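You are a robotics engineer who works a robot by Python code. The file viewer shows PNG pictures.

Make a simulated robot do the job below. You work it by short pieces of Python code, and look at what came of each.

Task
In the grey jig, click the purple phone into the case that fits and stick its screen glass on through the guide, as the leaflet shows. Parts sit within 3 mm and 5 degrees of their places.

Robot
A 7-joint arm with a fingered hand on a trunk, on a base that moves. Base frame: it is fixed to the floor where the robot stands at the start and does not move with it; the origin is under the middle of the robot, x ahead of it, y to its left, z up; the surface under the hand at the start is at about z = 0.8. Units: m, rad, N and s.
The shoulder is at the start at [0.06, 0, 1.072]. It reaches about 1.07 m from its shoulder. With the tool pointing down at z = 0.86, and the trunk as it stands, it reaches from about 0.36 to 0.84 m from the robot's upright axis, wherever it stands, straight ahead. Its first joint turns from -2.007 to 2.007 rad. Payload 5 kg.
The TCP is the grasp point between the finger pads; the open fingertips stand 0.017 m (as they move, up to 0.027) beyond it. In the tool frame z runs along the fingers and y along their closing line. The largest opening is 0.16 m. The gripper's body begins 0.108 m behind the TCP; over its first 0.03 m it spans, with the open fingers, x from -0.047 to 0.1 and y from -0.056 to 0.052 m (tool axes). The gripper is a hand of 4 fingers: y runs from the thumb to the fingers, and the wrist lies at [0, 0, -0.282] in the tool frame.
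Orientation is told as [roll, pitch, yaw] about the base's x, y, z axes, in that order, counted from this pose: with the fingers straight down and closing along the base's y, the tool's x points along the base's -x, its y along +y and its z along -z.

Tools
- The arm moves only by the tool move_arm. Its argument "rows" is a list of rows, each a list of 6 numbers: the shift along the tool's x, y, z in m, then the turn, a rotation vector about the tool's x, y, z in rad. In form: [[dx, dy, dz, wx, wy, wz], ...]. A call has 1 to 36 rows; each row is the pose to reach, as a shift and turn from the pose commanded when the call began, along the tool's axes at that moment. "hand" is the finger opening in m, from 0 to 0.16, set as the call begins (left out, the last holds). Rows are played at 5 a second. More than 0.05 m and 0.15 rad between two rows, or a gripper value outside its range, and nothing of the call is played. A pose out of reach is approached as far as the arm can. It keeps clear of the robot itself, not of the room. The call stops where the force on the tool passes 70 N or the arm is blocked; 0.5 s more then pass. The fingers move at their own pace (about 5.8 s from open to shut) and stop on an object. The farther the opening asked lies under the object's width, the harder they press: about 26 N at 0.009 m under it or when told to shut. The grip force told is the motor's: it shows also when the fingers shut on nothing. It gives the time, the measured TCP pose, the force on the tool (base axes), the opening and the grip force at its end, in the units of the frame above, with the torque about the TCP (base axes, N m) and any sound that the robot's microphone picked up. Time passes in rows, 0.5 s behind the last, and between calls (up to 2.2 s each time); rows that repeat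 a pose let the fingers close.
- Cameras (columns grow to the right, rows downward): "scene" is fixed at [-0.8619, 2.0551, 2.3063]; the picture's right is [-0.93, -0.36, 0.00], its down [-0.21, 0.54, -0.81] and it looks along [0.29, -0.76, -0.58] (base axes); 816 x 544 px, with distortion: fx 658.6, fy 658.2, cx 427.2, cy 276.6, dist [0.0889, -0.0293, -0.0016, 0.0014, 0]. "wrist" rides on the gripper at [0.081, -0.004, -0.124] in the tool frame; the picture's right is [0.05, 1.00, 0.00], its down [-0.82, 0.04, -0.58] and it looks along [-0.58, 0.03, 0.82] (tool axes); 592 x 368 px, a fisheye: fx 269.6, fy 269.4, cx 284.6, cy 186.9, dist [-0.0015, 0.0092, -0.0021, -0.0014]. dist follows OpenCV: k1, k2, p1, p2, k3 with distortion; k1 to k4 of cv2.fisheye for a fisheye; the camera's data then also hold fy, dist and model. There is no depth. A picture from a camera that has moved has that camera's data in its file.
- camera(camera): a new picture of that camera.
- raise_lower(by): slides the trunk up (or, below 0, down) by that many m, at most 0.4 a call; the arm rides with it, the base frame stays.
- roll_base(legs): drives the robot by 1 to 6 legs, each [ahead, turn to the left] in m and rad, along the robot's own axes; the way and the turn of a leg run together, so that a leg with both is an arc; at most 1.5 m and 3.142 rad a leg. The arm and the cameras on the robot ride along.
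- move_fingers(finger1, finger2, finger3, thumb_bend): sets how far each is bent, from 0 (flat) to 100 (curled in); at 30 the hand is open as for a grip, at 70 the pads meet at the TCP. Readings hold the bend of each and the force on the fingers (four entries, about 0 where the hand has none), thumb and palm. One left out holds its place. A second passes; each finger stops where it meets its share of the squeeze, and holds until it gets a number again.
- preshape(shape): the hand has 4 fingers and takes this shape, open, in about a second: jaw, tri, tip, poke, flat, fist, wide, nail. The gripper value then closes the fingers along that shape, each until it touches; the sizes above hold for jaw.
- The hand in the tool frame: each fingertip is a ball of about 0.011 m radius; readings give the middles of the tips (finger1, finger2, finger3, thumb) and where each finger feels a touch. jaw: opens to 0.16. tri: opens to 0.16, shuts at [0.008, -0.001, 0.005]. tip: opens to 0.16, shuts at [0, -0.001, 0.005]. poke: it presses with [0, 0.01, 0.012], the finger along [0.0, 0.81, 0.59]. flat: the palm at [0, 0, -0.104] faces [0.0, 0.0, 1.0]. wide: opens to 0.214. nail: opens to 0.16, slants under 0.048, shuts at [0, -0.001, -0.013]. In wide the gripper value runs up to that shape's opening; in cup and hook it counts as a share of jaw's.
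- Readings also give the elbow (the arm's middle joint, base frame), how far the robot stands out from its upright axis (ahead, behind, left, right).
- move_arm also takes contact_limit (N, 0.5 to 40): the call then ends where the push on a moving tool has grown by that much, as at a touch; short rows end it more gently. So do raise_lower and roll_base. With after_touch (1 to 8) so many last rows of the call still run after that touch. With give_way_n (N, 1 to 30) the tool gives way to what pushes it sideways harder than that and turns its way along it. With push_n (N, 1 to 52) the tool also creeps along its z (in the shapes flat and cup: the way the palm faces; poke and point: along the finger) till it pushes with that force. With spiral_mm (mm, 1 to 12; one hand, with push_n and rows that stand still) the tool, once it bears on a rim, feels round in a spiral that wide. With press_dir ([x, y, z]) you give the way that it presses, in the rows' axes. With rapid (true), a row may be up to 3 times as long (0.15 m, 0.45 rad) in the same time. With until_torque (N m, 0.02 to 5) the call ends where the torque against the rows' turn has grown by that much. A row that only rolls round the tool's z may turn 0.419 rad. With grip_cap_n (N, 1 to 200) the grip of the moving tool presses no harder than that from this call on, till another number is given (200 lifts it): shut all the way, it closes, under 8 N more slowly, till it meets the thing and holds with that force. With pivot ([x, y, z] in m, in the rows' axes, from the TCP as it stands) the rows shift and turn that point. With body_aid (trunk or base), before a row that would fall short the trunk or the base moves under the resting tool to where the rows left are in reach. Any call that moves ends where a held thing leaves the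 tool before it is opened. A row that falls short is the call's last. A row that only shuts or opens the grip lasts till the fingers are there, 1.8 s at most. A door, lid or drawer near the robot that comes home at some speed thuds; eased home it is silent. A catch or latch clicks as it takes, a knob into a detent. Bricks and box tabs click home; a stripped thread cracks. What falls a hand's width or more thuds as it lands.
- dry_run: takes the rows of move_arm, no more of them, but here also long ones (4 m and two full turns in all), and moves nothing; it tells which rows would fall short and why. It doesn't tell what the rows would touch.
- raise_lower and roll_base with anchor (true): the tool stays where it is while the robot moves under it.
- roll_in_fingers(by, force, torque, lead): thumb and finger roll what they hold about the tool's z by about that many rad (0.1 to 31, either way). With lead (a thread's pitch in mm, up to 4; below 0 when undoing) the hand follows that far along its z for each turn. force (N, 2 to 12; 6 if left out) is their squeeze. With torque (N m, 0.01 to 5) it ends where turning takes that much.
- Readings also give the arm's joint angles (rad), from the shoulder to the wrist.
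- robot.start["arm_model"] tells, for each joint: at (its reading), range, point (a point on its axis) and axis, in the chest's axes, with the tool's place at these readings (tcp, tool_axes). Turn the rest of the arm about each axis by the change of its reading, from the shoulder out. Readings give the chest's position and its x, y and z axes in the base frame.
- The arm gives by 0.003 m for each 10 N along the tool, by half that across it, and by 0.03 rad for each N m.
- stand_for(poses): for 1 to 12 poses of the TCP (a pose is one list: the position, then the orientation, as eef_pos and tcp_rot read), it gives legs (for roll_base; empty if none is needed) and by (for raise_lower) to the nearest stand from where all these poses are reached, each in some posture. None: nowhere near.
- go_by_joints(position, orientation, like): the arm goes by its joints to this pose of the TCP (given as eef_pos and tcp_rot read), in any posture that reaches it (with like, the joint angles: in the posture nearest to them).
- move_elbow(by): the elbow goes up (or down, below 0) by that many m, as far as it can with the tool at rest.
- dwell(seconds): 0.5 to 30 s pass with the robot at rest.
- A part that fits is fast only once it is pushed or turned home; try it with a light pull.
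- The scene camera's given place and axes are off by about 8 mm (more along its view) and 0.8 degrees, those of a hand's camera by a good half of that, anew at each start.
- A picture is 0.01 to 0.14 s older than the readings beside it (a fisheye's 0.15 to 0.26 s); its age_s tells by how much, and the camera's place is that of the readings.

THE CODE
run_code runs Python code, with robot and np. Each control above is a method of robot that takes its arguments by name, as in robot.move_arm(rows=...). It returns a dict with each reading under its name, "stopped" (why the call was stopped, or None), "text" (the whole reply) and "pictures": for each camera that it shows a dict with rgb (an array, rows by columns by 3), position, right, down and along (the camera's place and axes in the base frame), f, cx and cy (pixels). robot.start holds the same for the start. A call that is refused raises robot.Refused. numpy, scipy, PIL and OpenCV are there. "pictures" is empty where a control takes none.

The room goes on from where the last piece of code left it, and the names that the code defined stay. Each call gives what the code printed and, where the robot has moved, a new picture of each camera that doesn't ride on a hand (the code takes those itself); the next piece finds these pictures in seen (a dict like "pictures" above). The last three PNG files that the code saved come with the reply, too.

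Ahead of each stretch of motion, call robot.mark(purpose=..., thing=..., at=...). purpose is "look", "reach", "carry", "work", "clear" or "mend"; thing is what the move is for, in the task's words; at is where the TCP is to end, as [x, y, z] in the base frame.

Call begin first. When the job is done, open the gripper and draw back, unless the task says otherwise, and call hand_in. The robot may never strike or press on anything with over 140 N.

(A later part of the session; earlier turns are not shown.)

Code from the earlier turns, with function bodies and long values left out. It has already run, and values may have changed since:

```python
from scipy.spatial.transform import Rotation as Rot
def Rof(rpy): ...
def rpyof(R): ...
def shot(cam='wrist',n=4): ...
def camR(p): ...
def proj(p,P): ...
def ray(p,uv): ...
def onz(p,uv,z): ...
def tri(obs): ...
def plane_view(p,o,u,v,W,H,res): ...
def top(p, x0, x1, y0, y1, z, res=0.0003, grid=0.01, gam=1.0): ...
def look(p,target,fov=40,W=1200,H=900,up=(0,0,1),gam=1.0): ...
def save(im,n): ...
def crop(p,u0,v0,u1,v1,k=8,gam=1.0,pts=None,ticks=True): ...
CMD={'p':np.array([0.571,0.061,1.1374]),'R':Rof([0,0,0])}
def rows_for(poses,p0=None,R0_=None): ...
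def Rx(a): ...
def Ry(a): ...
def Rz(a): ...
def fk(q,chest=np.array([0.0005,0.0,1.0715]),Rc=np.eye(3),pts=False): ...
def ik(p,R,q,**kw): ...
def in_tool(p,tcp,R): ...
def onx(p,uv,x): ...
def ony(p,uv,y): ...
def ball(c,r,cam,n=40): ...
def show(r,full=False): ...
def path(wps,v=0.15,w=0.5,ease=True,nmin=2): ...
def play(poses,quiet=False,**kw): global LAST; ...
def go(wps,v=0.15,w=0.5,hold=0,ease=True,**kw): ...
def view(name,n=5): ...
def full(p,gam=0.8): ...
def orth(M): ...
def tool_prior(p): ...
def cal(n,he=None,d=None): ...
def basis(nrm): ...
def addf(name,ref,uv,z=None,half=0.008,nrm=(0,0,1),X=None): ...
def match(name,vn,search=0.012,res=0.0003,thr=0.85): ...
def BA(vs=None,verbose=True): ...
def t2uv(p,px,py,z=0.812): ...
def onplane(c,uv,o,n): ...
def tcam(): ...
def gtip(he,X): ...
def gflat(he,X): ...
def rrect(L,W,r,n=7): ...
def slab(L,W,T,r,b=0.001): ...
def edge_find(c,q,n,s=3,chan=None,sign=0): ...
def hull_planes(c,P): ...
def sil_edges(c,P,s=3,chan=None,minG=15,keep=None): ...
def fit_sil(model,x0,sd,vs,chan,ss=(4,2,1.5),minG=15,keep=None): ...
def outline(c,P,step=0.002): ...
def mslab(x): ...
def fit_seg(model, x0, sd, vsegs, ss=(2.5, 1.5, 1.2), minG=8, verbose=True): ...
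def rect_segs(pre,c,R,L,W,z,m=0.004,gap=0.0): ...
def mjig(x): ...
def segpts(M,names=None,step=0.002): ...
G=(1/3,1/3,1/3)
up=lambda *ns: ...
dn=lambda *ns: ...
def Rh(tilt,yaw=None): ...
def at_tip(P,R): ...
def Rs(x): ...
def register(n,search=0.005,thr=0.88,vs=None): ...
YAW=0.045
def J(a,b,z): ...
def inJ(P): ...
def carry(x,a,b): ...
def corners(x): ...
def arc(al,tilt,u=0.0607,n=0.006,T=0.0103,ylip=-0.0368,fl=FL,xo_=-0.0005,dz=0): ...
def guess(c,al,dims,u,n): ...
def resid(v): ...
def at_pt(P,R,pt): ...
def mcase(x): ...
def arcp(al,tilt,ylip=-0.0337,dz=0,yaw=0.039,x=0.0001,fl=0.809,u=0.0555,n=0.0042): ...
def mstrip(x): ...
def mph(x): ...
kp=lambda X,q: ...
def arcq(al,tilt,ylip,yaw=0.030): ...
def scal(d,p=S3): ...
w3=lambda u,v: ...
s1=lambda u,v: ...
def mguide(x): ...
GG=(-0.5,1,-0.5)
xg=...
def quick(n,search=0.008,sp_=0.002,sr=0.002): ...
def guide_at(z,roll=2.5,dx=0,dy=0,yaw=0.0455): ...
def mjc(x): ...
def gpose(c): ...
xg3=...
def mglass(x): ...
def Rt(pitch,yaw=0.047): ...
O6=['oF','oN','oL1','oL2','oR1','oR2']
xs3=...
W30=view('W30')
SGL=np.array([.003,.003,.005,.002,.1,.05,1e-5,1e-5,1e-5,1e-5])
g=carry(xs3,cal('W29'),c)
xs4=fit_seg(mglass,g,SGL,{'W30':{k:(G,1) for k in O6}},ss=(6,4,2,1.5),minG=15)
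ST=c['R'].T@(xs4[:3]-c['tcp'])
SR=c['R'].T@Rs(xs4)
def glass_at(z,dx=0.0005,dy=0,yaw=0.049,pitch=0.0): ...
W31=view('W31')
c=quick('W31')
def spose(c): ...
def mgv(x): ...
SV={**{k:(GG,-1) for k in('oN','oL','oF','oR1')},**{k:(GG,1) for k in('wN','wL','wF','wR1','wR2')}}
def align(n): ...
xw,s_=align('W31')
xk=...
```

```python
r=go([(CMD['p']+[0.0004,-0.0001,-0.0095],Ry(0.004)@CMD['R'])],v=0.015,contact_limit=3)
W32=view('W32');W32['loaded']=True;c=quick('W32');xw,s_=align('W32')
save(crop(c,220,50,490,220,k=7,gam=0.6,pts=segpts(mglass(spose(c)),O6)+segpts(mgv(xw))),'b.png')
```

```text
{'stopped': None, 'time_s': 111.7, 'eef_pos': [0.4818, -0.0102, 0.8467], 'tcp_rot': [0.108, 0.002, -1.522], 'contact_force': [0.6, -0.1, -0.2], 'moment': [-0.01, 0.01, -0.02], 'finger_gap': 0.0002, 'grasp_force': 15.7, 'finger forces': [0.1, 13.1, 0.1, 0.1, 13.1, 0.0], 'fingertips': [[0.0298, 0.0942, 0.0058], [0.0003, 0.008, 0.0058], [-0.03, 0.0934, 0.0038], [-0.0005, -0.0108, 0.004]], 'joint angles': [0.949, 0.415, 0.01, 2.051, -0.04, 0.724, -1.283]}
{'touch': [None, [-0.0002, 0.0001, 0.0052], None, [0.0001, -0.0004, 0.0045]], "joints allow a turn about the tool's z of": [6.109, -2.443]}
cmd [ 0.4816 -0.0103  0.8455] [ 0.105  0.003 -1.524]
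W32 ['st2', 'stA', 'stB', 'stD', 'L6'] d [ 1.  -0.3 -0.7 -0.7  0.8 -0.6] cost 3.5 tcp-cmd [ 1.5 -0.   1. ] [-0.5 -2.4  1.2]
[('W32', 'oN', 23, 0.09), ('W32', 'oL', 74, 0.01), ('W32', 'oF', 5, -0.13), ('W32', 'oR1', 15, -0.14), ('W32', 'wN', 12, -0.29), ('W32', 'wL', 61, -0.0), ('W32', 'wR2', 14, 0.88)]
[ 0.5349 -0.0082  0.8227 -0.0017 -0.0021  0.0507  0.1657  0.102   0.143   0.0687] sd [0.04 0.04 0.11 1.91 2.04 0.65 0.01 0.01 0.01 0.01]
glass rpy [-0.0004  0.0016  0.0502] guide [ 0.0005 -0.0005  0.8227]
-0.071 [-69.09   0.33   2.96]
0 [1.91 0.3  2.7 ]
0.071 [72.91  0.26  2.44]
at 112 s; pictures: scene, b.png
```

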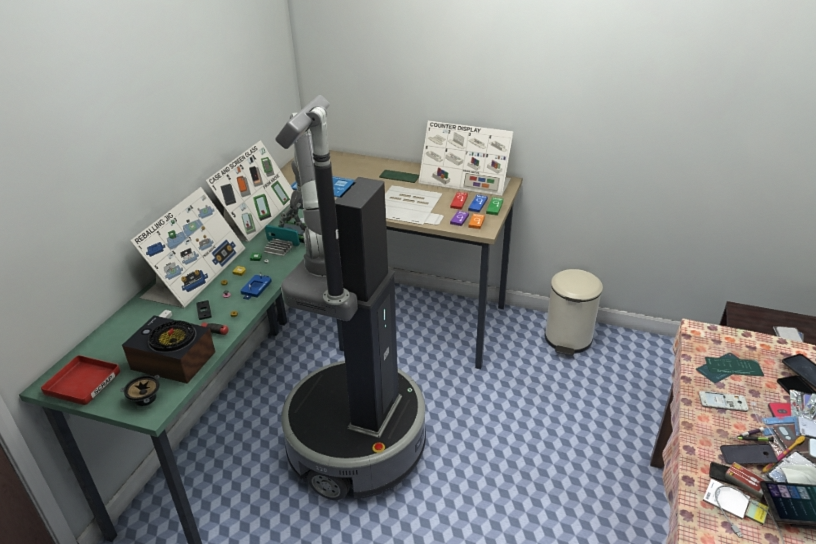

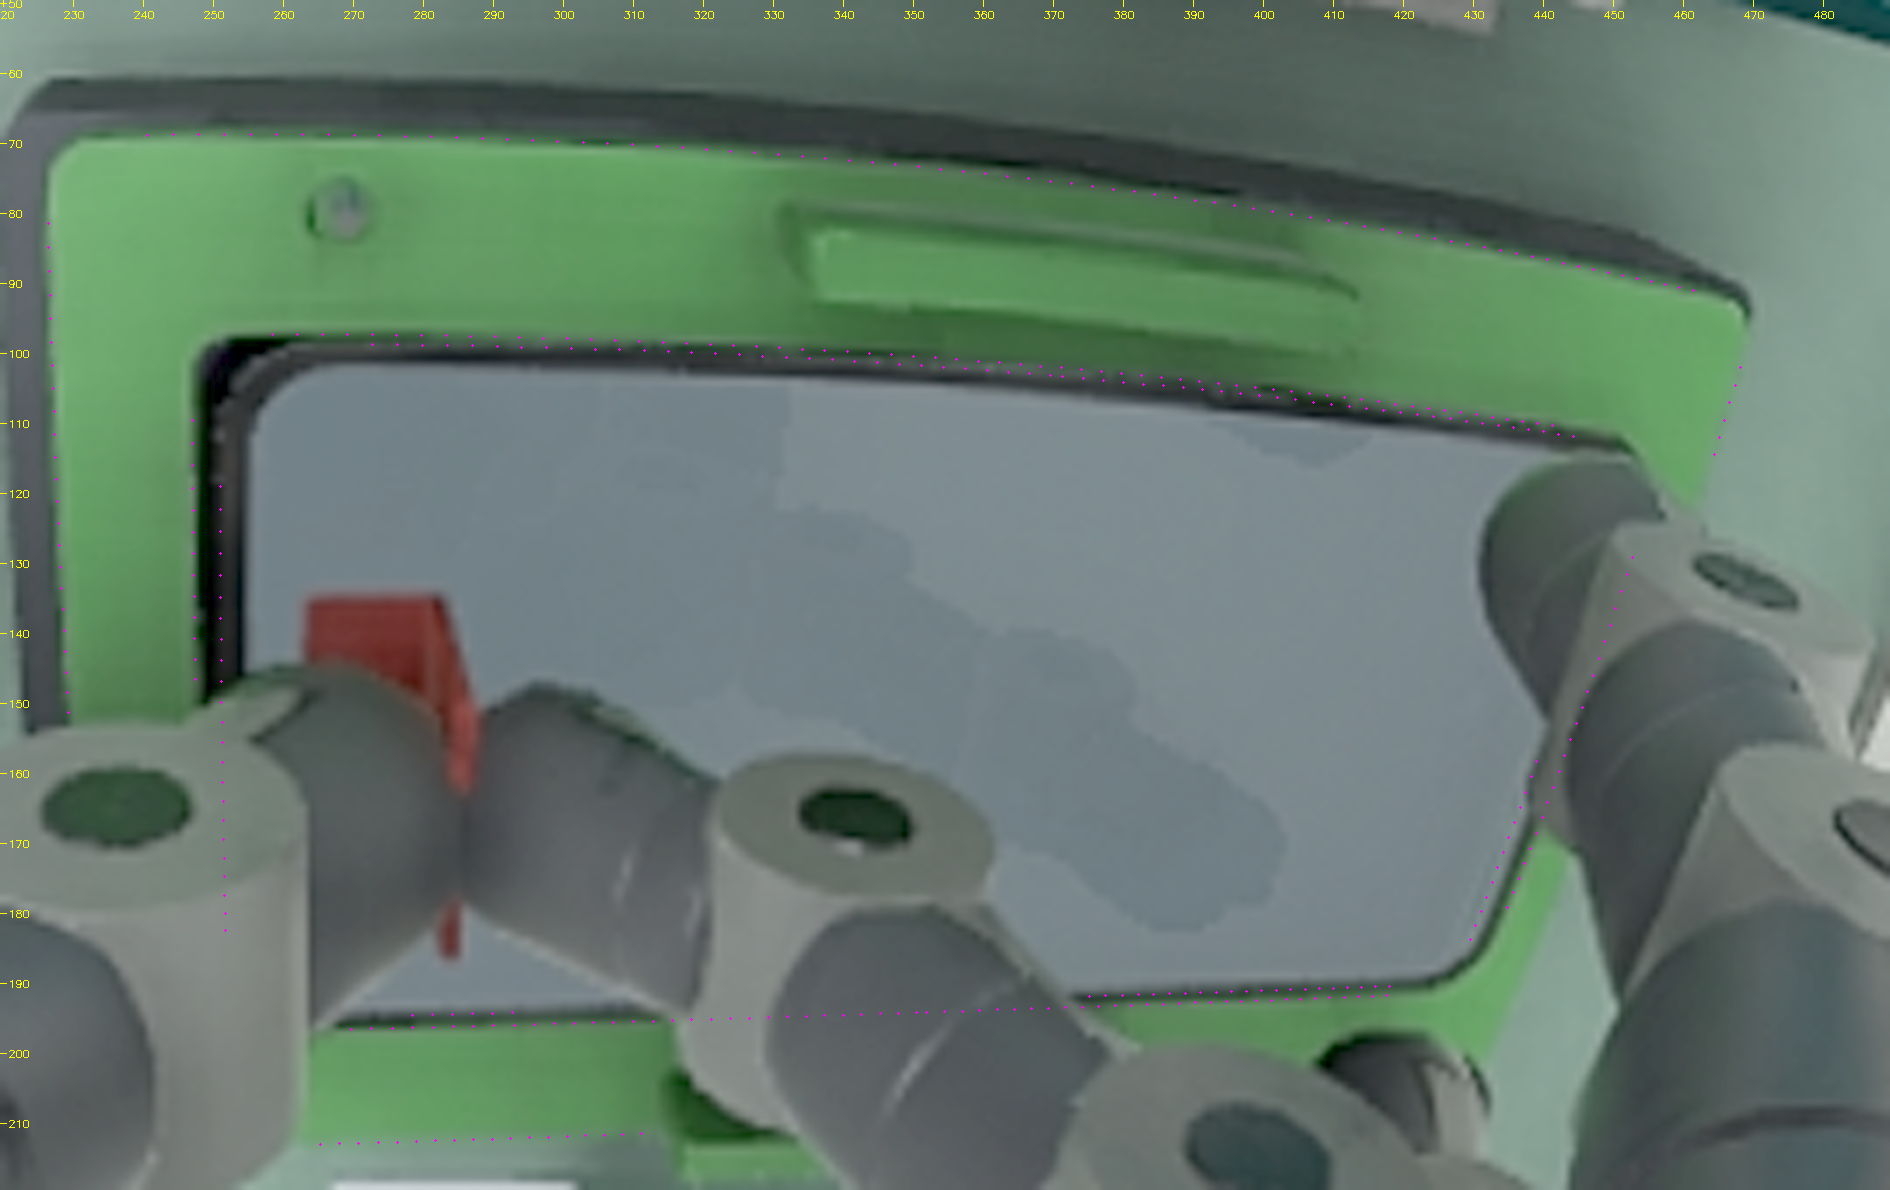

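```python
p0=CMD['p']+Rz(YAW)@np.array([-0.0019,-0.0003,0]);R_=CMD['R']
r=go([(p0+[0,0,-0.0005],R_),(p0+[0,0,-0.0042],R_)],v=0.006,contact_limit=3)
W33=view('W33');W33['loaded']=True;c=quick('W33');xw,s_=align('W33')
xk=fit_seg(mglass,s_,np.array([.0003,.0003,.001,.002,.02,.01,1e-5,1e-5,1e-5,1e-5]),{'W33':{k:(G,1) for k in['oF','oR1','oR2']}},ss=(2,1.5),minG=15);print(np.round((xk-s_)[:6]*1e3,2))
save(crop(c,220,50,490,220,k=7,gam=0.6,pts=segpts(mglass(spose(c)),O6)),'b.png')
```

```text
{'stopped': None, 'time_s': 113.6, 'eef_pos': [0.4792, -0.0105, 0.8428], 'tcp_rot': [0.109, 0.004, -1.52], 'contact_force': [0.7, 0.4, 0.3], 'moment': [-0.01, 0.0, 0.0], 'finger_gap': 0.0002, 'grasp_force': 16.2, 'finger forces': [0.0, 13.2, 0.1, 0.1, 13.2, 0.1], 'fingertips': [[0.0298, 0.0942, 0.0058], [0.0003, 0.008, 0.0058], [-0.03, 0.0934, 0.0038], [-0.0005, -0.0108, 0.004]], 'joint angles': [0.958, 0.419, 0.012, 2.059, -0.033, 0.71, -1.29]}
{'touch': [None, [-0.0001, -0.0006, 0.0053], None, [-0.0003, -0.0012, 0.0038]], "joints allow a turn about the tool's z of": [6.109, -2.443]}
cmd [ 0.4797 -0.0106  0.8413] [ 0.105  0.003 -1.524]
W33 ['st2', 'stc', 'stB', 'stD', 'L6'] d [-0.1 -1.2 -0.3 -0.4  1.3  1. ] cost 2.6 tcp-cmd [-0.4 -0.6  1.7] [ 1.1 -2.5  4.1]
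[('W33', 'oN', 24, -0.01), ('W33', 'oL', 74, -0.03), ('W33', 'oF', 5, 0.16), ('W33', 'oR1', 15, 0.02), ('W33', 'wL', 61, 0.03), ('W33', 'wF', 5, -0.77), ('W33', 'wR1', 5, -0.18), ('W33', 'wR2', 14, 0.06)]
[ 0.5349 -0.0084  0.8225  0.0001 -0.0007  0.0521  0.1657  0.102   0.143   0.0687] sd [0.04 0.04 0.11 1.65 1.65 0.61 0.01 0.01 0.01 0.01]
glass rpy [0.0012 0.0014 0.0531] guide [ 0.0004 -0.0007  0.8225]
-0.071 [-72.92  -0.16  -0.42]
0 [-1.92 -0.08 -0.57]
0.071 [69.08 -0.01 -0.72]
[('W33', 'oF', 4, 0.04), ('W33', 'oR1', 15, -0.0), ('W33', 'oR2', 16, -0.04)]
[ 0.5331 -0.0086  0.8233  0.0011 -0.0152  0.0618  0.1336  0.0613  0.1423  0.0682] sd [0.29 0.26 0.35 1.99 5.31 4.24 0.01 0.01 0.01 0.01]
[  0.12   0.     1.34  -0.09 -16.61   8.71]
at 114 s; pictures: scene, b.png
```

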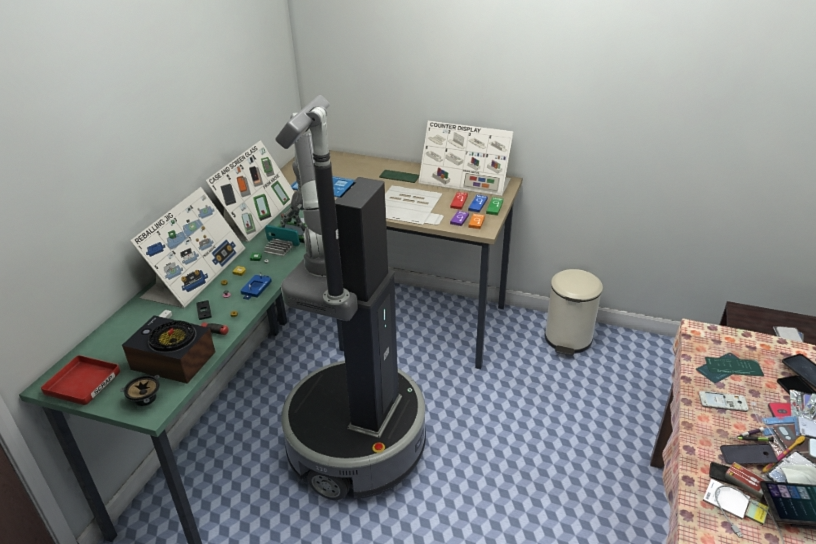

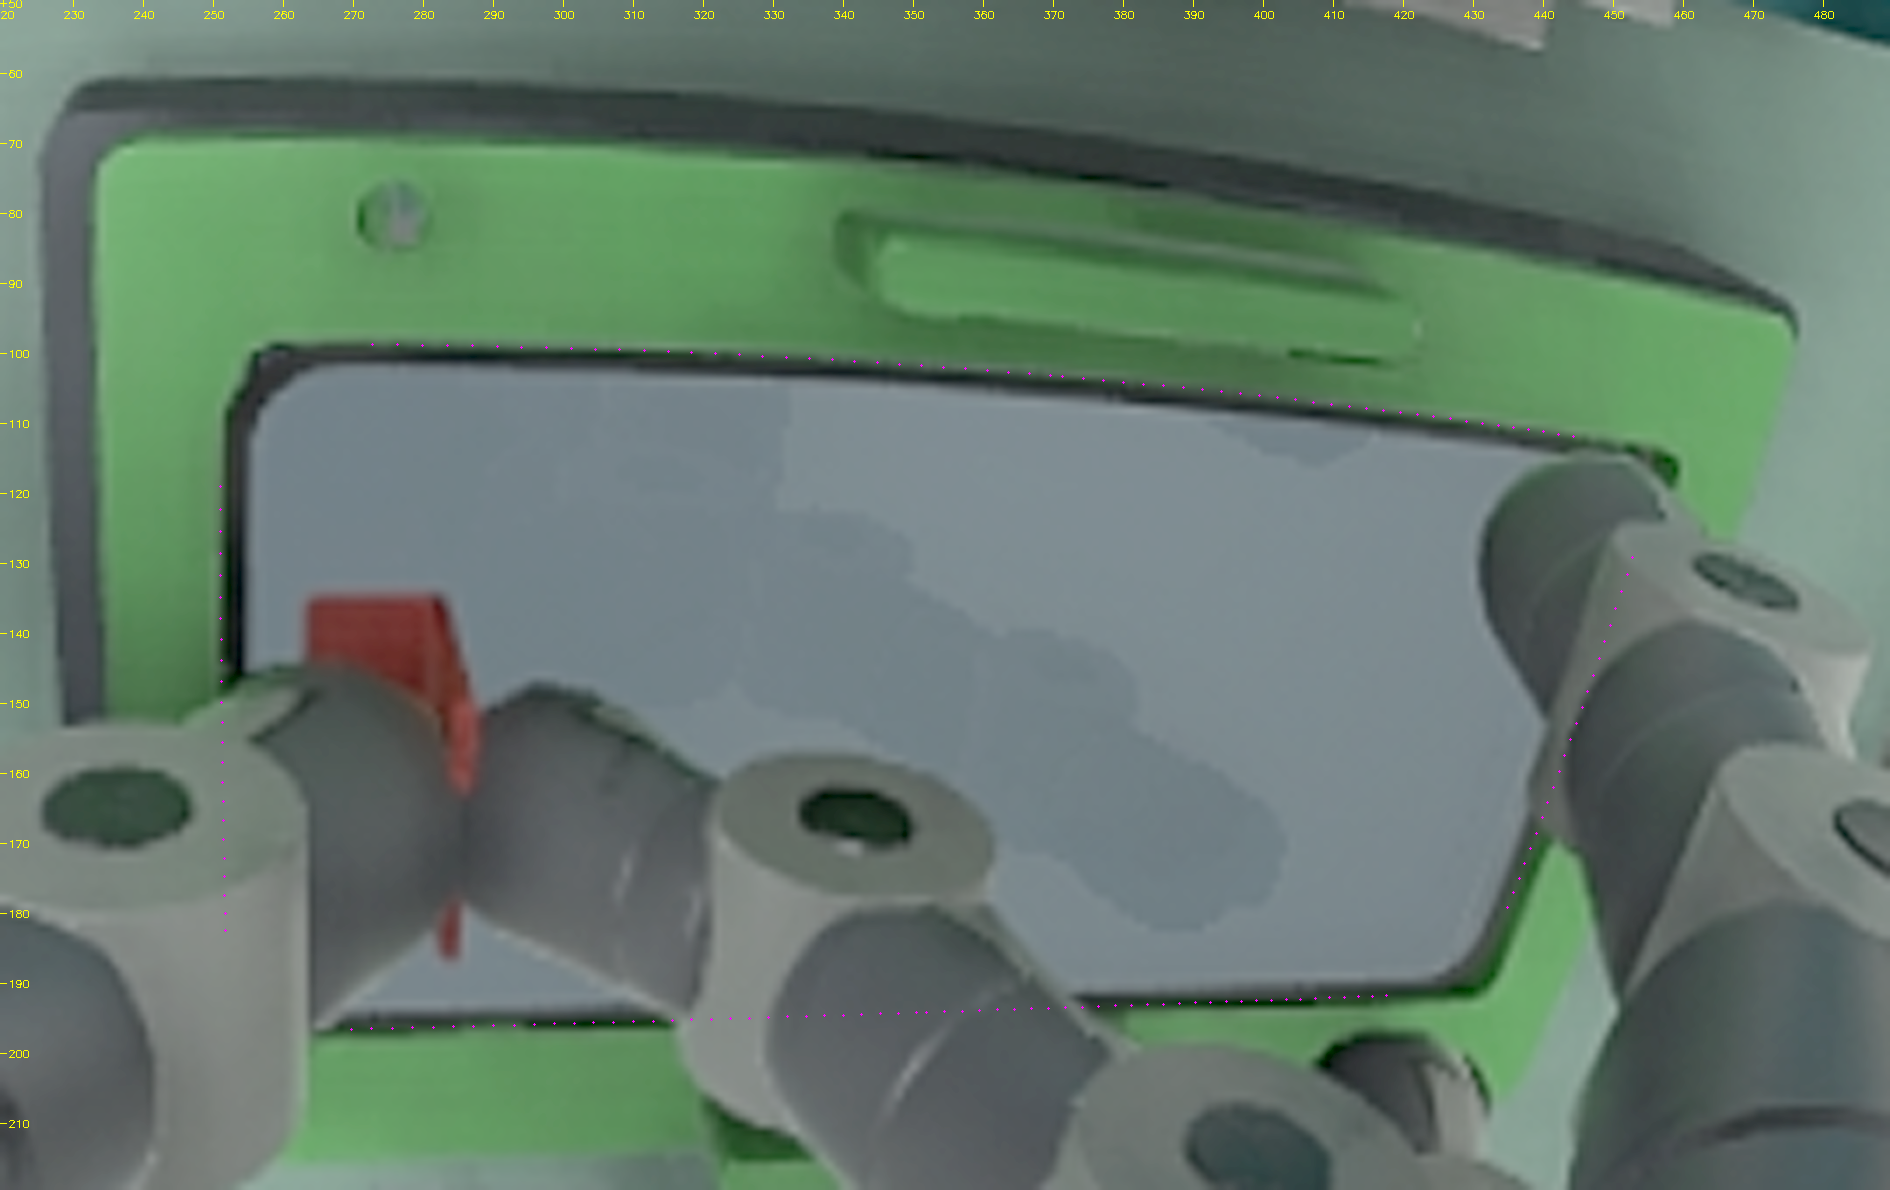

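```python
piv=CMD['p']+np.array([-0.018,-0.001,-0.021]);dR=Rz(YAW)@Ry(0.018)@Rz(-YAW)
p1=piv+dR@(CMD['p']-piv);R1=dR@CMD['R']
r=go([(p1,R1),(p1+Rz(YAW)@np.array([0.0012,0,0]),R1)],v=0.004,w=0.04,contact_limit=3)
W34=view('W34');W34['loaded']=True;c=quick('W34');xw,s_=align('W34')
save(crop(c,220,50,490,220,k=7,gam=0.6,pts=segpts(mglass(spose(c)),O6)),'b.png')
```

```text
{'stopped': None, 'time_s': 115.2, 'eef_pos': [0.4816, -0.0096, 0.8443], 'tcp_rot': [0.09, 0.003, -1.519], 'contact_force': [-0.3, -1.5, 0.2], 'moment': [-0.06, 0.0, -0.01], 'finger_gap': 0.0002, 'grasp_force': 16.1, 'finger forces': [0.0, 13.1, 0.0, 0.0, 13.4, 0.1], 'fingertips': [[0.0298, 0.0942, 0.0058], [0.0003, 0.008, 0.0058], [-0.03, 0.0934, 0.0038], [-0.0005, -0.0108, 0.004]], 'joint angles': [0.935, 0.426, 0.002, 2.047, -0.056, 0.724, -1.265]}
{'touch': [None, [0.0, 0.0, 0.0047], None, [-0.0003, -0.0012, 0.0039]], "joints allow a turn about the tool's z of": [6.109, -2.443]}
cmd [ 0.4812 -0.0106  0.841 ] [ 0.087  0.003 -1.524]
W34 ['st2', 'stB', 'stD', 'L6'] d [-0.4 -0.8 -0.6 -0.1  0.4 -1.5] cost 3.5 tcp-cmd [-0.2  0.6  1. ] [ 0.7 -3.2  2.8]
[('W34', 'oN', 24, -0.1), ('W34', 'oL', 75, -0.02), ('W34', 'oF', 5, 0.14), ('W34', 'oR1', 15, 0.03), ('W34', 'wN', 13, 0.13), ('W34', 'wL', 62, 0.0), ('W34', 'wF', 6, -0.12), ('W34', 'wR1', 5, -0.01), ('W34', 'wR2', 13, -0.11)]
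[ 0.5348 -0.0074  0.8226  0.0014  0.0009  0.0486  0.1657  0.102   0.143   0.0687] sd [0.03 0.04 0.1  1.65 1.52 0.56 0.01 0.01 0.01 0.01]
glass rpy [0.0008 0.0188 0.0518] guide [0.0004 0.0003 0.8226]
-0.071 [-71.36  -0.13  -1.4 ]
0 [-0.37  0.1  -2.67]
0.071 [70.62  0.32 -3.94]
at 115 s; pictures: scene, b.png
```

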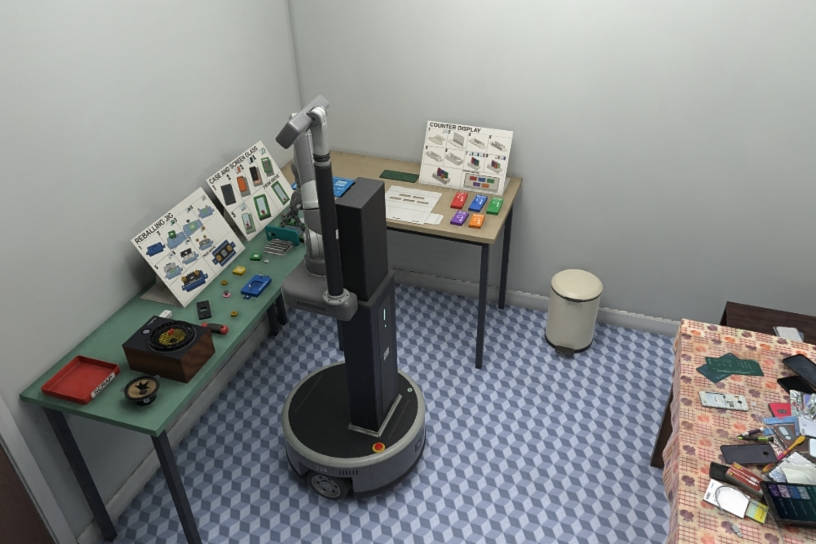

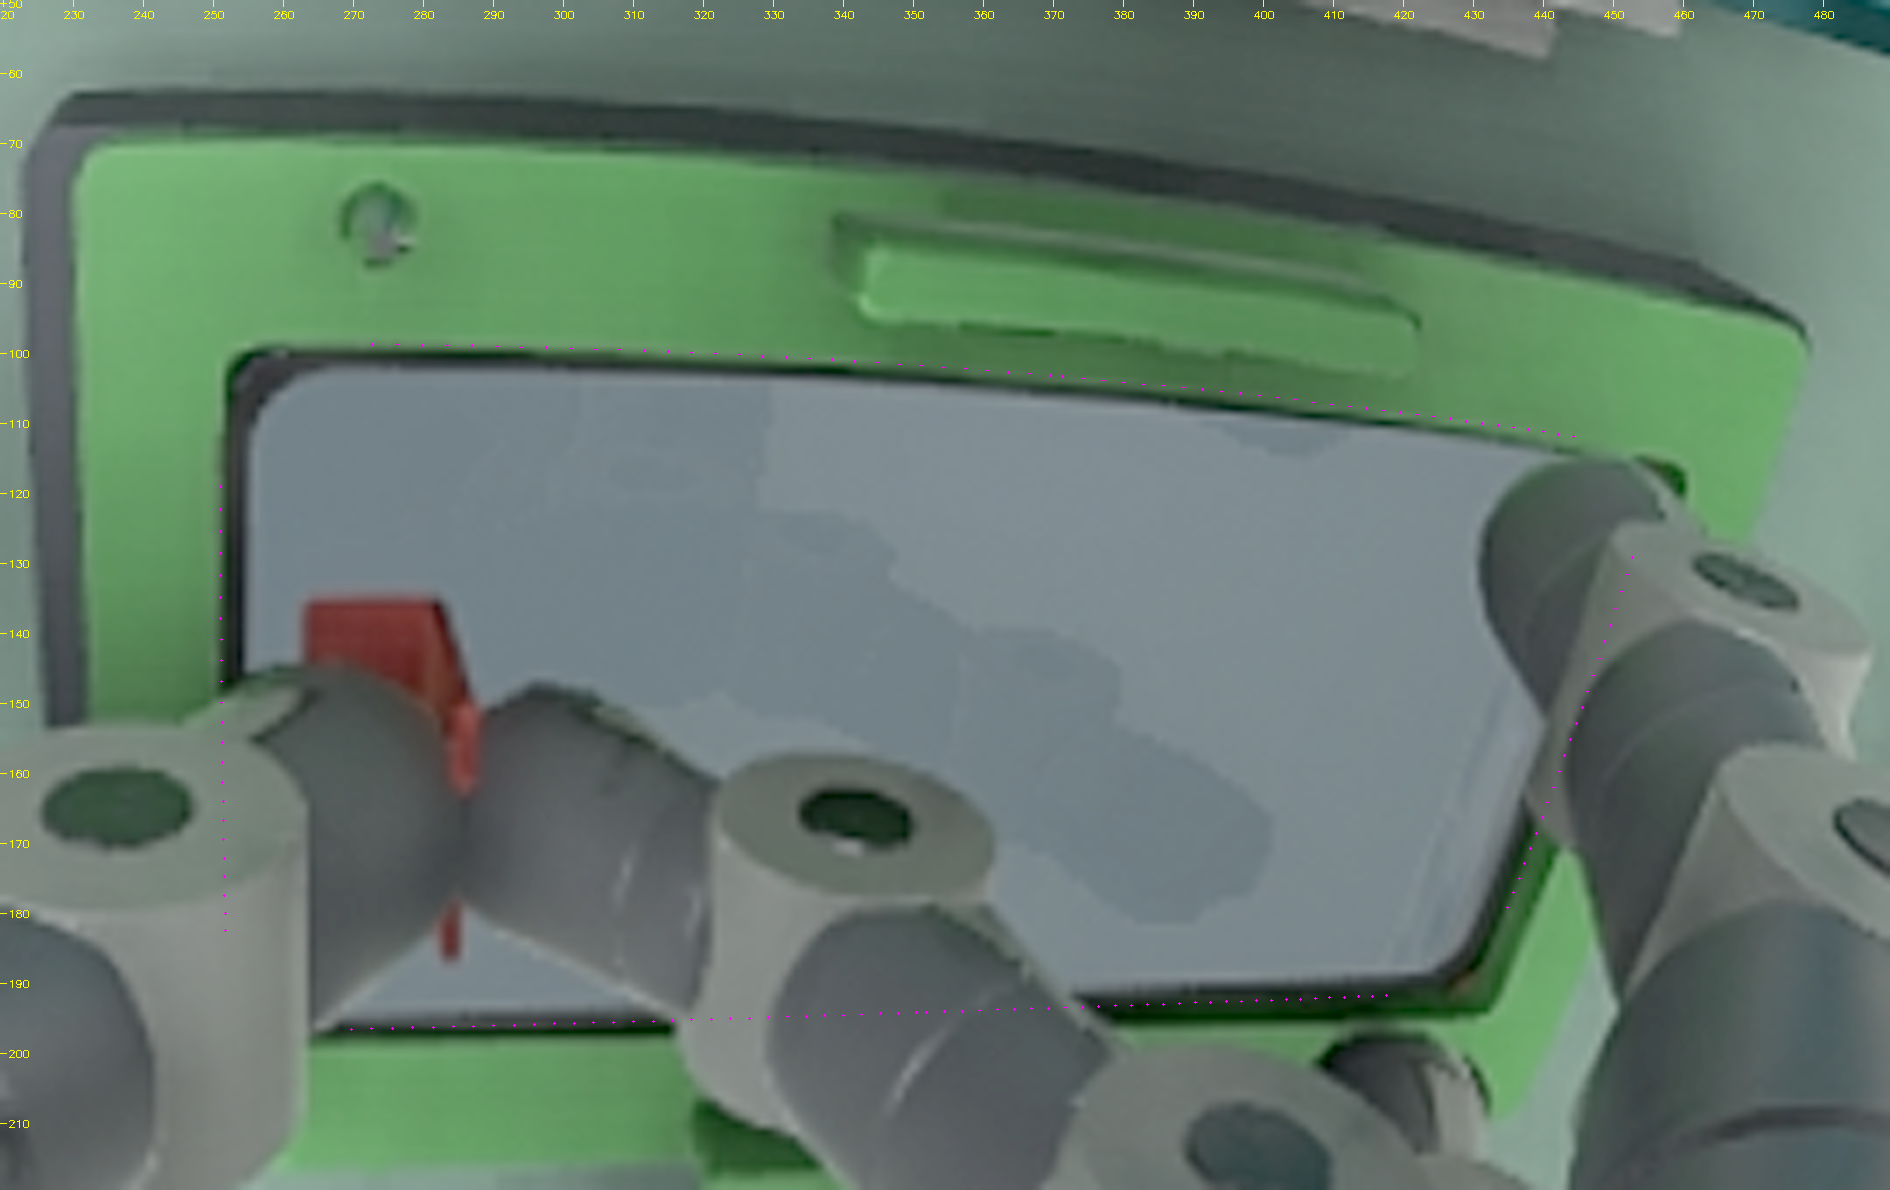

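```python
dR=Rz(YAW)@Ry(-0.012)@Rz(-YAW)
r=go([(CMD['p']+[0.0001,0,-0.0032],dR@CMD['R'])],v=0.005,w=0.04,contact_limit=3)
W35=view('W35');W35['loaded']=True;c=quick('W35');xw,s_=align('W35')
save(crop(c,220,50,490,230,k=7,gam=0.6),'b.png')
```

```text
{'stopped': None, 'time_s': 116.9, 'eef_pos': [0.4805, -0.0097, 0.8383], 'tcp_rot': [0.102, 0.004, -1.522], 'contact_force': [-0.3, 0.0, 0.4], 'moment': [-0.01, 0.01, -0.05], 'finger_gap': 0.0002, 'grasp_force': 16.1, 'finger forces': [0.1, 12.9, 0.0, 0.0, 13.6, 0.1], 'fingertips': [[0.0298, 0.0942, 0.0058], [0.0003, 0.008, 0.0058], [-0.03, 0.0934, 0.0038], [-0.0005, -0.0108, 0.004]], 'joint angles': [0.949, 0.433, 0.009, 2.051, -0.038, 0.709, -1.278]}
{'touch': [None, [0.0004, 0.0004, 0.0056], None, [0.0005, -0.0012, 0.0035]], "joints allow a turn about the tool's z of": [6.109, -2.443]}
cmd [ 0.4813 -0.0106  0.8378] [ 0.099  0.003 -1.524]
W35 ['st2', 'stB', 'stD', 'L1', 'L6'] d [ 0.2 -1.4 -0.5 -0.5  1.2  0.1] cost 2.6 tcp-cmd [-0.   0.2 -0.6] [ 2.6 -0.9  2.2]
[('W35', 'oN', 24, 0.08), ('W35', 'oL', 77, -0.02), ('W35', 'oF', 5, 0.02), ('W35', 'oR1', 16, -0.02), ('W35', 'wN', 12, -0.19), ('W35', 'wL', 63, 0.01), ('W35', 'wF', 6, 0.07), ('W35', 'wR1', 5, -0.03), ('W35', 'wR2', 3, -0.32)]
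[ 0.5349 -0.0074  0.8225  0.0022  0.0024  0.049   0.1657  0.102   0.143   0.0687] sd [0.03 0.04 0.1  1.71 1.55 0.55 0.01 0.01 0.01 0.01]
glass rpy [0.0028 0.0089 0.0512] guide [0.0005 0.0004 0.8225]
-0.071 [-71.04  -0.55  -6.33]
0 [-0.04 -0.4  -6.79]
0.071 [70.96 -0.24 -7.25]
at 117 s; pictures: scene, b.png
```

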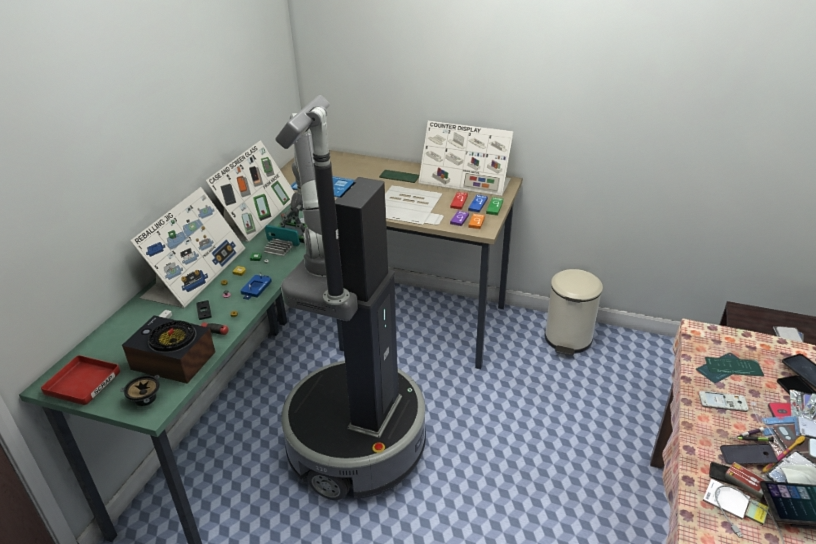

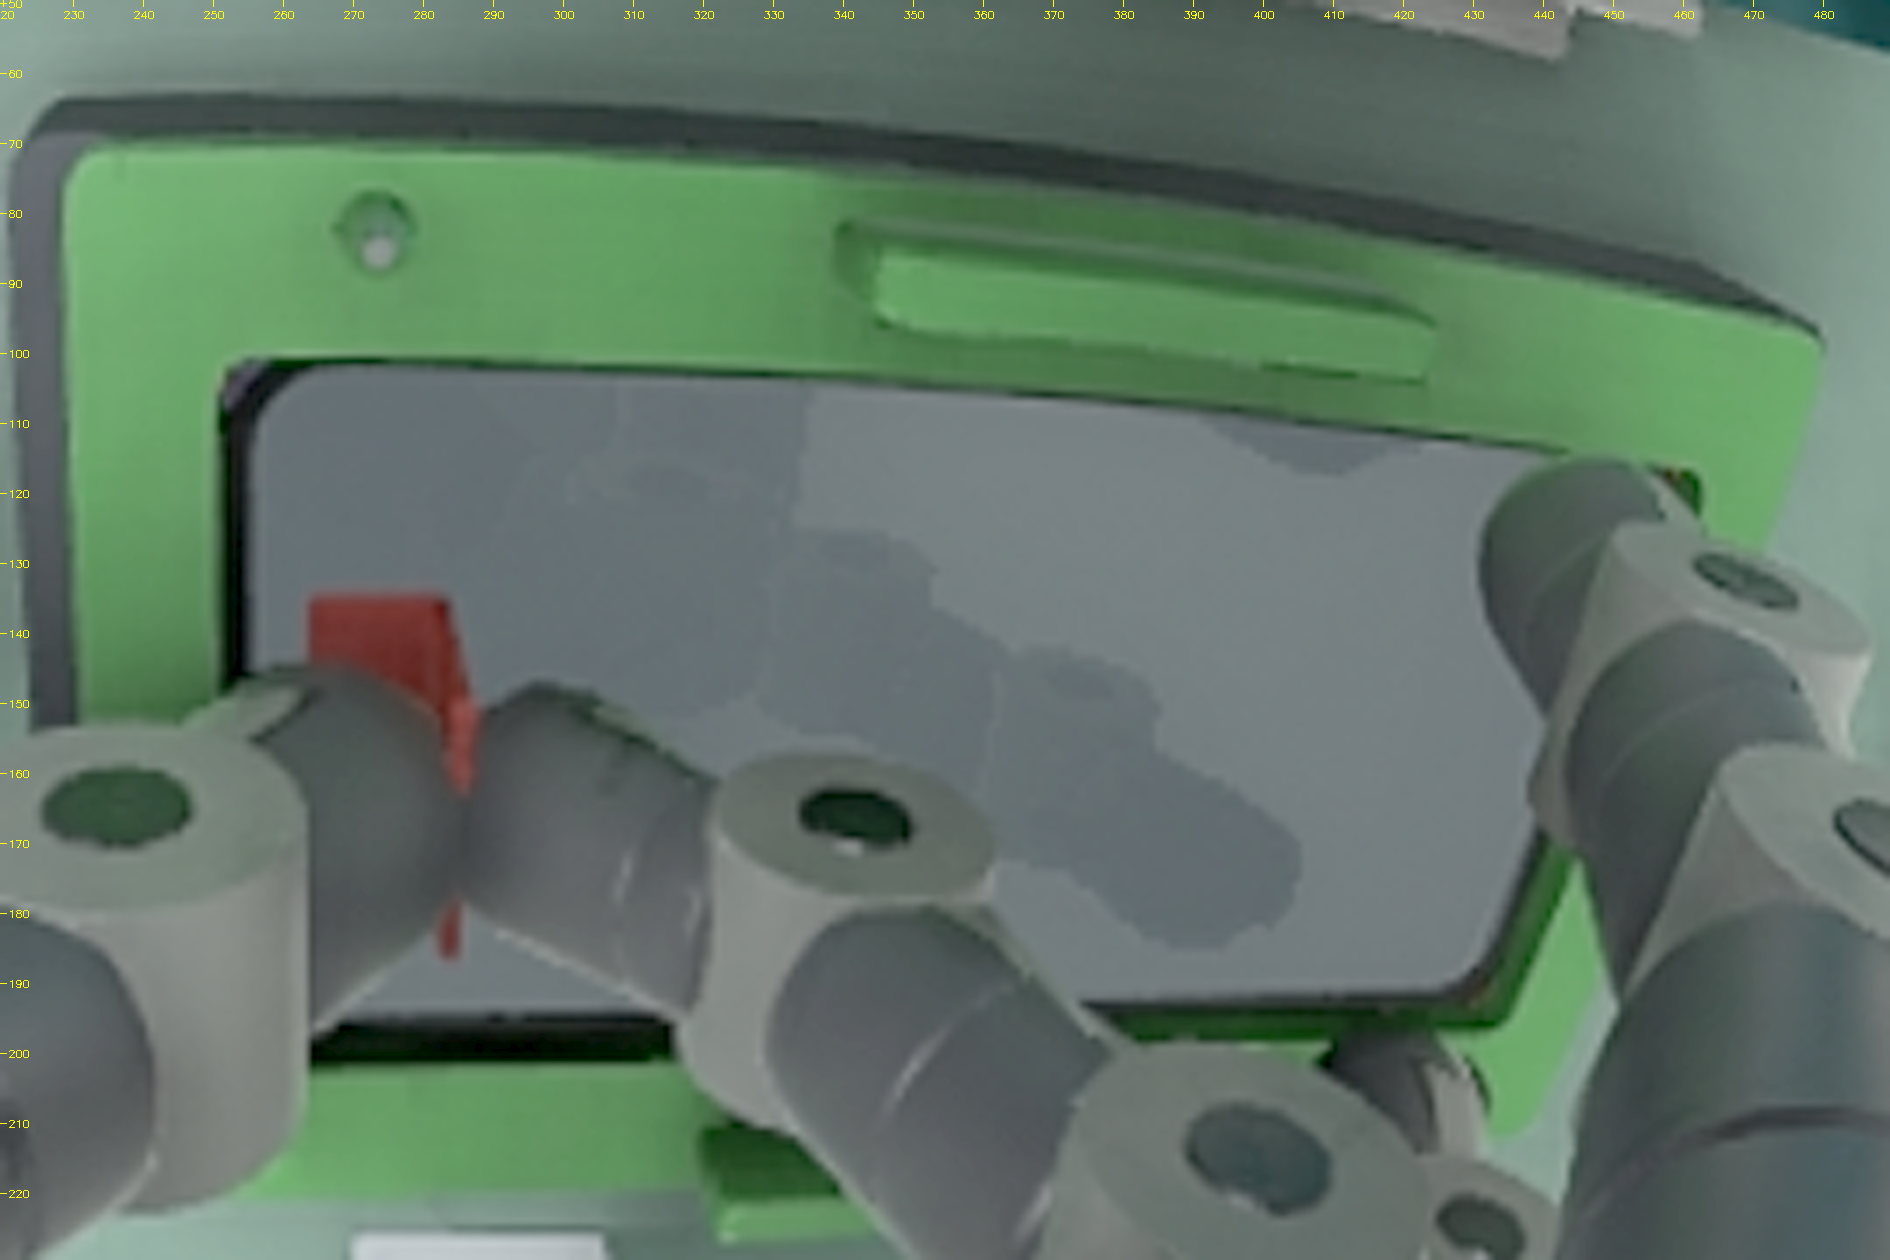

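```python
robot.mark(purpose='work',thing='screen glass',at=list(map(float,J(0.012,0,0.836))))
p0=CMD['p']
ps_=[(CMD['p'],CMD['R'])]*3+path([(p0+[0,0,0.022],Rt(4)),(J(-0.02,0,0.868),Rt(1.5)),(J(0.011,0,0.860),Rt(0)),(J(0.012,0,0.841),Rt(0))],v=0.06)
r=play(ps_,hand=0.056)
W36=view('W36');W36['loaded']=True;save(full(W36,0.7),'a.png')
```

```text
{'stopped': None, 'time_s': 121.4, 'eef_pos': [0.5469, -0.0067, 0.8436], 'tcp_rot': [0.007, 0.003, -1.518], 'contact_force': [0.4, 0.1, 0.4], 'moment': [0.02, 0.01, -0.03], 'finger_gap': 0.0558, 'grasp_force': 0.2, 'finger forces': [0.1, 0.0, 0.0, 0.1, 0.0, 0.0], 'fingertips': [[0.03, 0.1248, -0.0151], [-0.0006, 0.0385, 0.007], [-0.0309, 0.1194, -0.0094], [0.0, -0.0409, 0.0041]], 'joint angles': [0.768, 0.529, -0.031, 1.864, -0.195, 0.869, -1.089]}
{"joints allow a turn about the tool's z of": [5.934, -2.443]}
cmd [ 0.5464 -0.0072  0.841 ] [ 0.    -0.    -1.524]
at 121 s; pictures: scene, a.png
```

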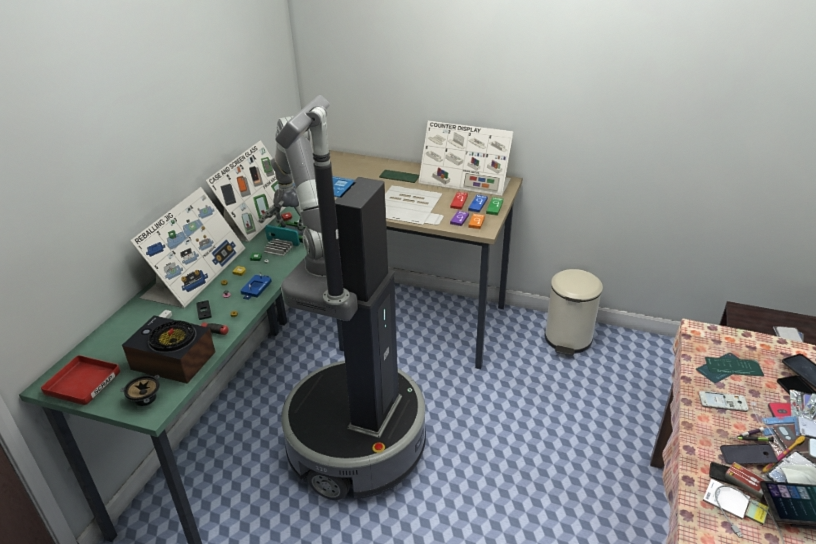

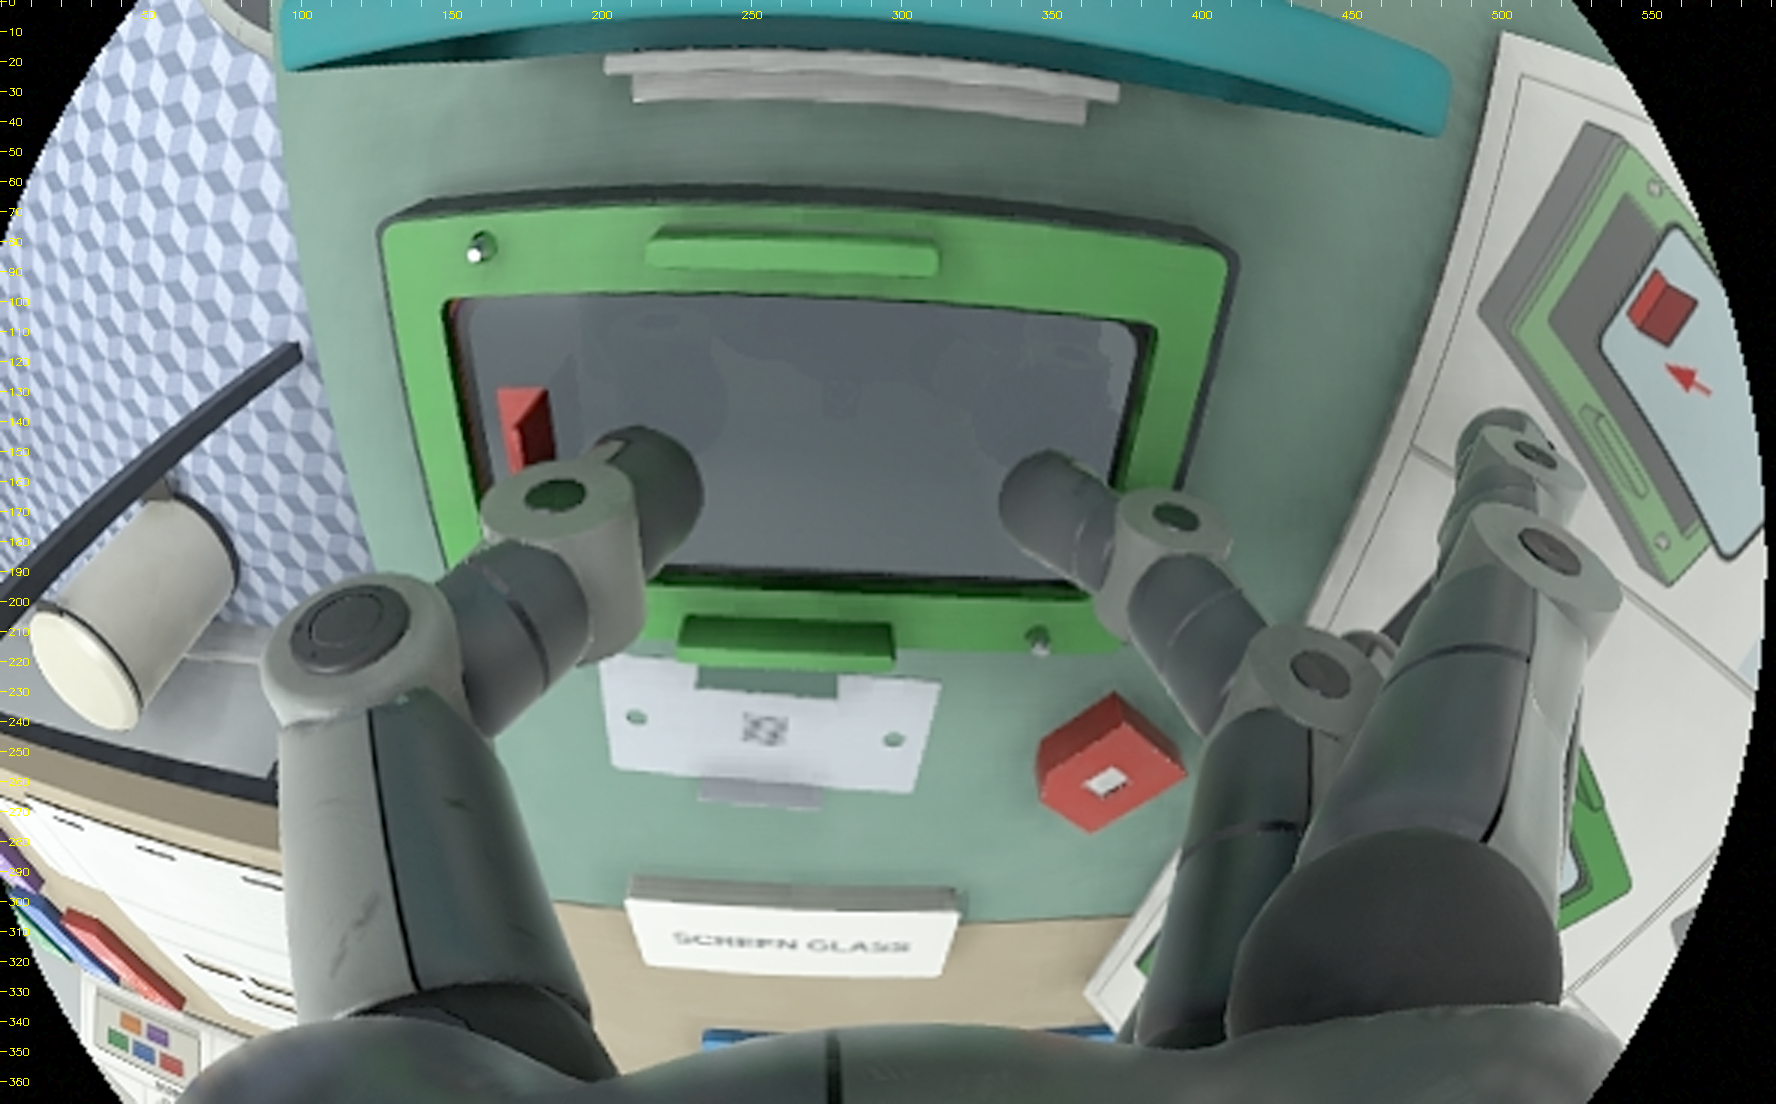

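```python
r=play([(CMD['p'],CMD['R'])]*14,push_n=18,grip_cap_n=200);print(r['text'])
```

```text
{'stopped': None, 'time_s': 124.7, 'eef_pos': [0.5476, -0.0079, 0.8382], 'tcp_rot': [0.004, -0.004, -1.52], 'contact_force': [-2.8, 2.6, 20.0], 'moment': [0.12, 0.01, 0.03], 'finger_gap': 0.0557, 'grasp_force': 0.0, 'finger forces': [0.1, 11.2, 0.0, 0.1, 8.7, 0.0], 'fingertips': [[0.03, 0.1248, -0.0151], [-0.0003, 0.0376, 0.0053], [-0.0309, 0.1194, -0.0094], [0.0, -0.0409, 0.0041]], 'joint angles': [0.763, 0.543, -0.035, 1.862, -0.195, 0.855, -1.079]}
{'mean force': [-1.52, 1.77, 15.78], 'touch': [None, [0.0008, 0.0376, 0.0181], None, [0.0024, -0.0458, 0.0181]], "joints allow a turn about the tool's z of": [5.934, -2.443]}
cmd [ 0.5476 -0.0079  0.8382] [ 0.    -0.    -1.524]
time_s: 124.7
eef_pos: [0.5476, -0.0079, 0.8382]
tcp_rot: [0.004, -0.004, -1.52]
contact_force: [-2.8, 2.6, 20.0]
mean force: [-1.52, 1.77, 15.78]
moment: [0.12, 0.01, 0.03]
finger_gap: 0.0557
grasp_force: 0.0
shape: tip
bend: [1.0, 56.0, 5.0, 56.0]
finger forces: [0.1, 11.2, 0.0, 0.1, 8.7, 0.0]
fingertips: [[0.03, 0.1248, -0.0151], [-0.0003, 0.0376, 0.0053], [-0.0309, 0.1194, -0.0094], [0.0, -0.0409, 0.0041]]
touch: [-, [0.0008, 0.0376, 0.0181], -, [0.0024, -0.0458, 0.0181]]
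joint angles: [0.763, 0.543, -0.035, 1.862, -0.195, 0.855, -1.079]
elbow: [0.3442, 0.2025, 1.3822]
joints allow a turn about the tool's z of: [5.934, -2.443]
trunk travel left (down, up): [-0.681, 0.309]
robot x, y, heading: [0.1136, 0.3634, 0.014]
stands out: [0.569, 0.302, 0.345, 0.438]
chest position: [0.1114, 0.3638, 1.0723]
chest axes: [[0.9999, 0.0117, 0.0009], [-0.0117, 0.9999, -0.0009], [-0.0009, 0.0009, 1.0]]
at 125 s; pictures: scene
```

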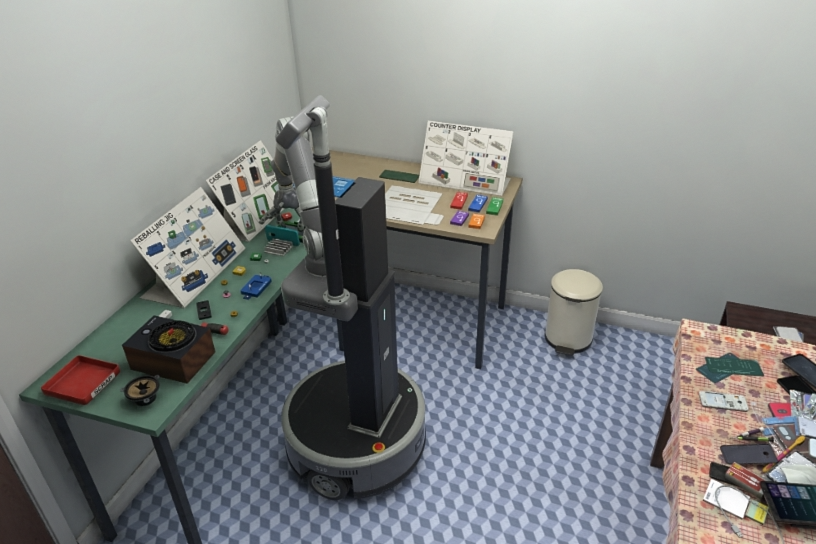

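```python
CMD['p']=np.array([0.5464,-0.0072,0.8302])
robot.mark(purpose='work',thing='screen glass',at=list(map(float,J(-0.053,0,0.842))))
r=go([(J(0.011,0,0.858),Rt(0.5)),(J(-0.02,0,0.868),Rt(3)),(J(-0.053,0,0.864),Rt(6))],v=0.06,hand=0.02)
W37=view('W37');W37['loaded']=True;c=quick('W37')
def gfit(n): return fit_seg(mgv,np.r_[J(0.0005,0,0.823),0,0,0.049,xg[6:]],np.array([.003,.003,.003,.003,.03,.02,1e-5,1e-5,1e-5,1e-5]),{n:SV},ss=(3,2,1.5),minG=5,verbose=False)
xw=gfit('W37');print(inJ(c['tcp']),inJ(xw[:3]))
c35=cal('W35');print(inJ(c35['tcp']))
save(crop(c,200,40,490,220,k=6,gam=0.6),'b.png')
```

```text
{'stopped': None, 'time_s': 127.2, 'eef_pos': [0.4816, -0.0103, 0.8616], 'tcp_rot': [0.108, 0.002, -1.518], 'contact_force': [0.3, -0.2, -0.7], 'moment': [0.03, 0.01, -0.03], 'finger_gap': 0.0198, 'grasp_force': 0.2, 'finger forces': [0.0, 0.0, 0.0, 0.0, 0.0, 0.0], 'fingertips': [[0.03, 0.1248, -0.0151], [-0.0005, 0.021, 0.0062], [-0.0296, 0.1217, -0.0116], [0.0007, -0.0219, 0.0034]], 'joint angles': [0.951, 0.386, 0.007, 2.047, -0.049, 0.759, -1.299]}
{"joints allow a turn about the tool's z of": [6.109, -2.443]}
cmd [ 0.4815 -0.0101  0.864 ] [ 0.105 -0.    -1.524]
W37 ['st1', 'st2', 'stc', 'stA', 'stB', 'stD', 'L0', 'L5'] d [ 0.5 -1.3 -0.  -2.2  1.8  3.4] cost 7.3 tcp-cmd [ 0.5 -1.  -2.4] [-0.  -2.9  8.9]
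[ 0.5341 -0.0079  0.8223  0.0025 -0.0001  0.0522  0.1657  0.102   0.143   0.0687] sd [0.04 0.05 0.13 1.99 2.   0.65 0.01 0.01 0.01 0.01]
[-0.05255703 -0.00105512  0.86162907] [-0.00026762 -0.00009713  0.82229745]
[-0.05313487 -0.00019455  0.83725355]
at 127 s; pictures: scene, b.png
```

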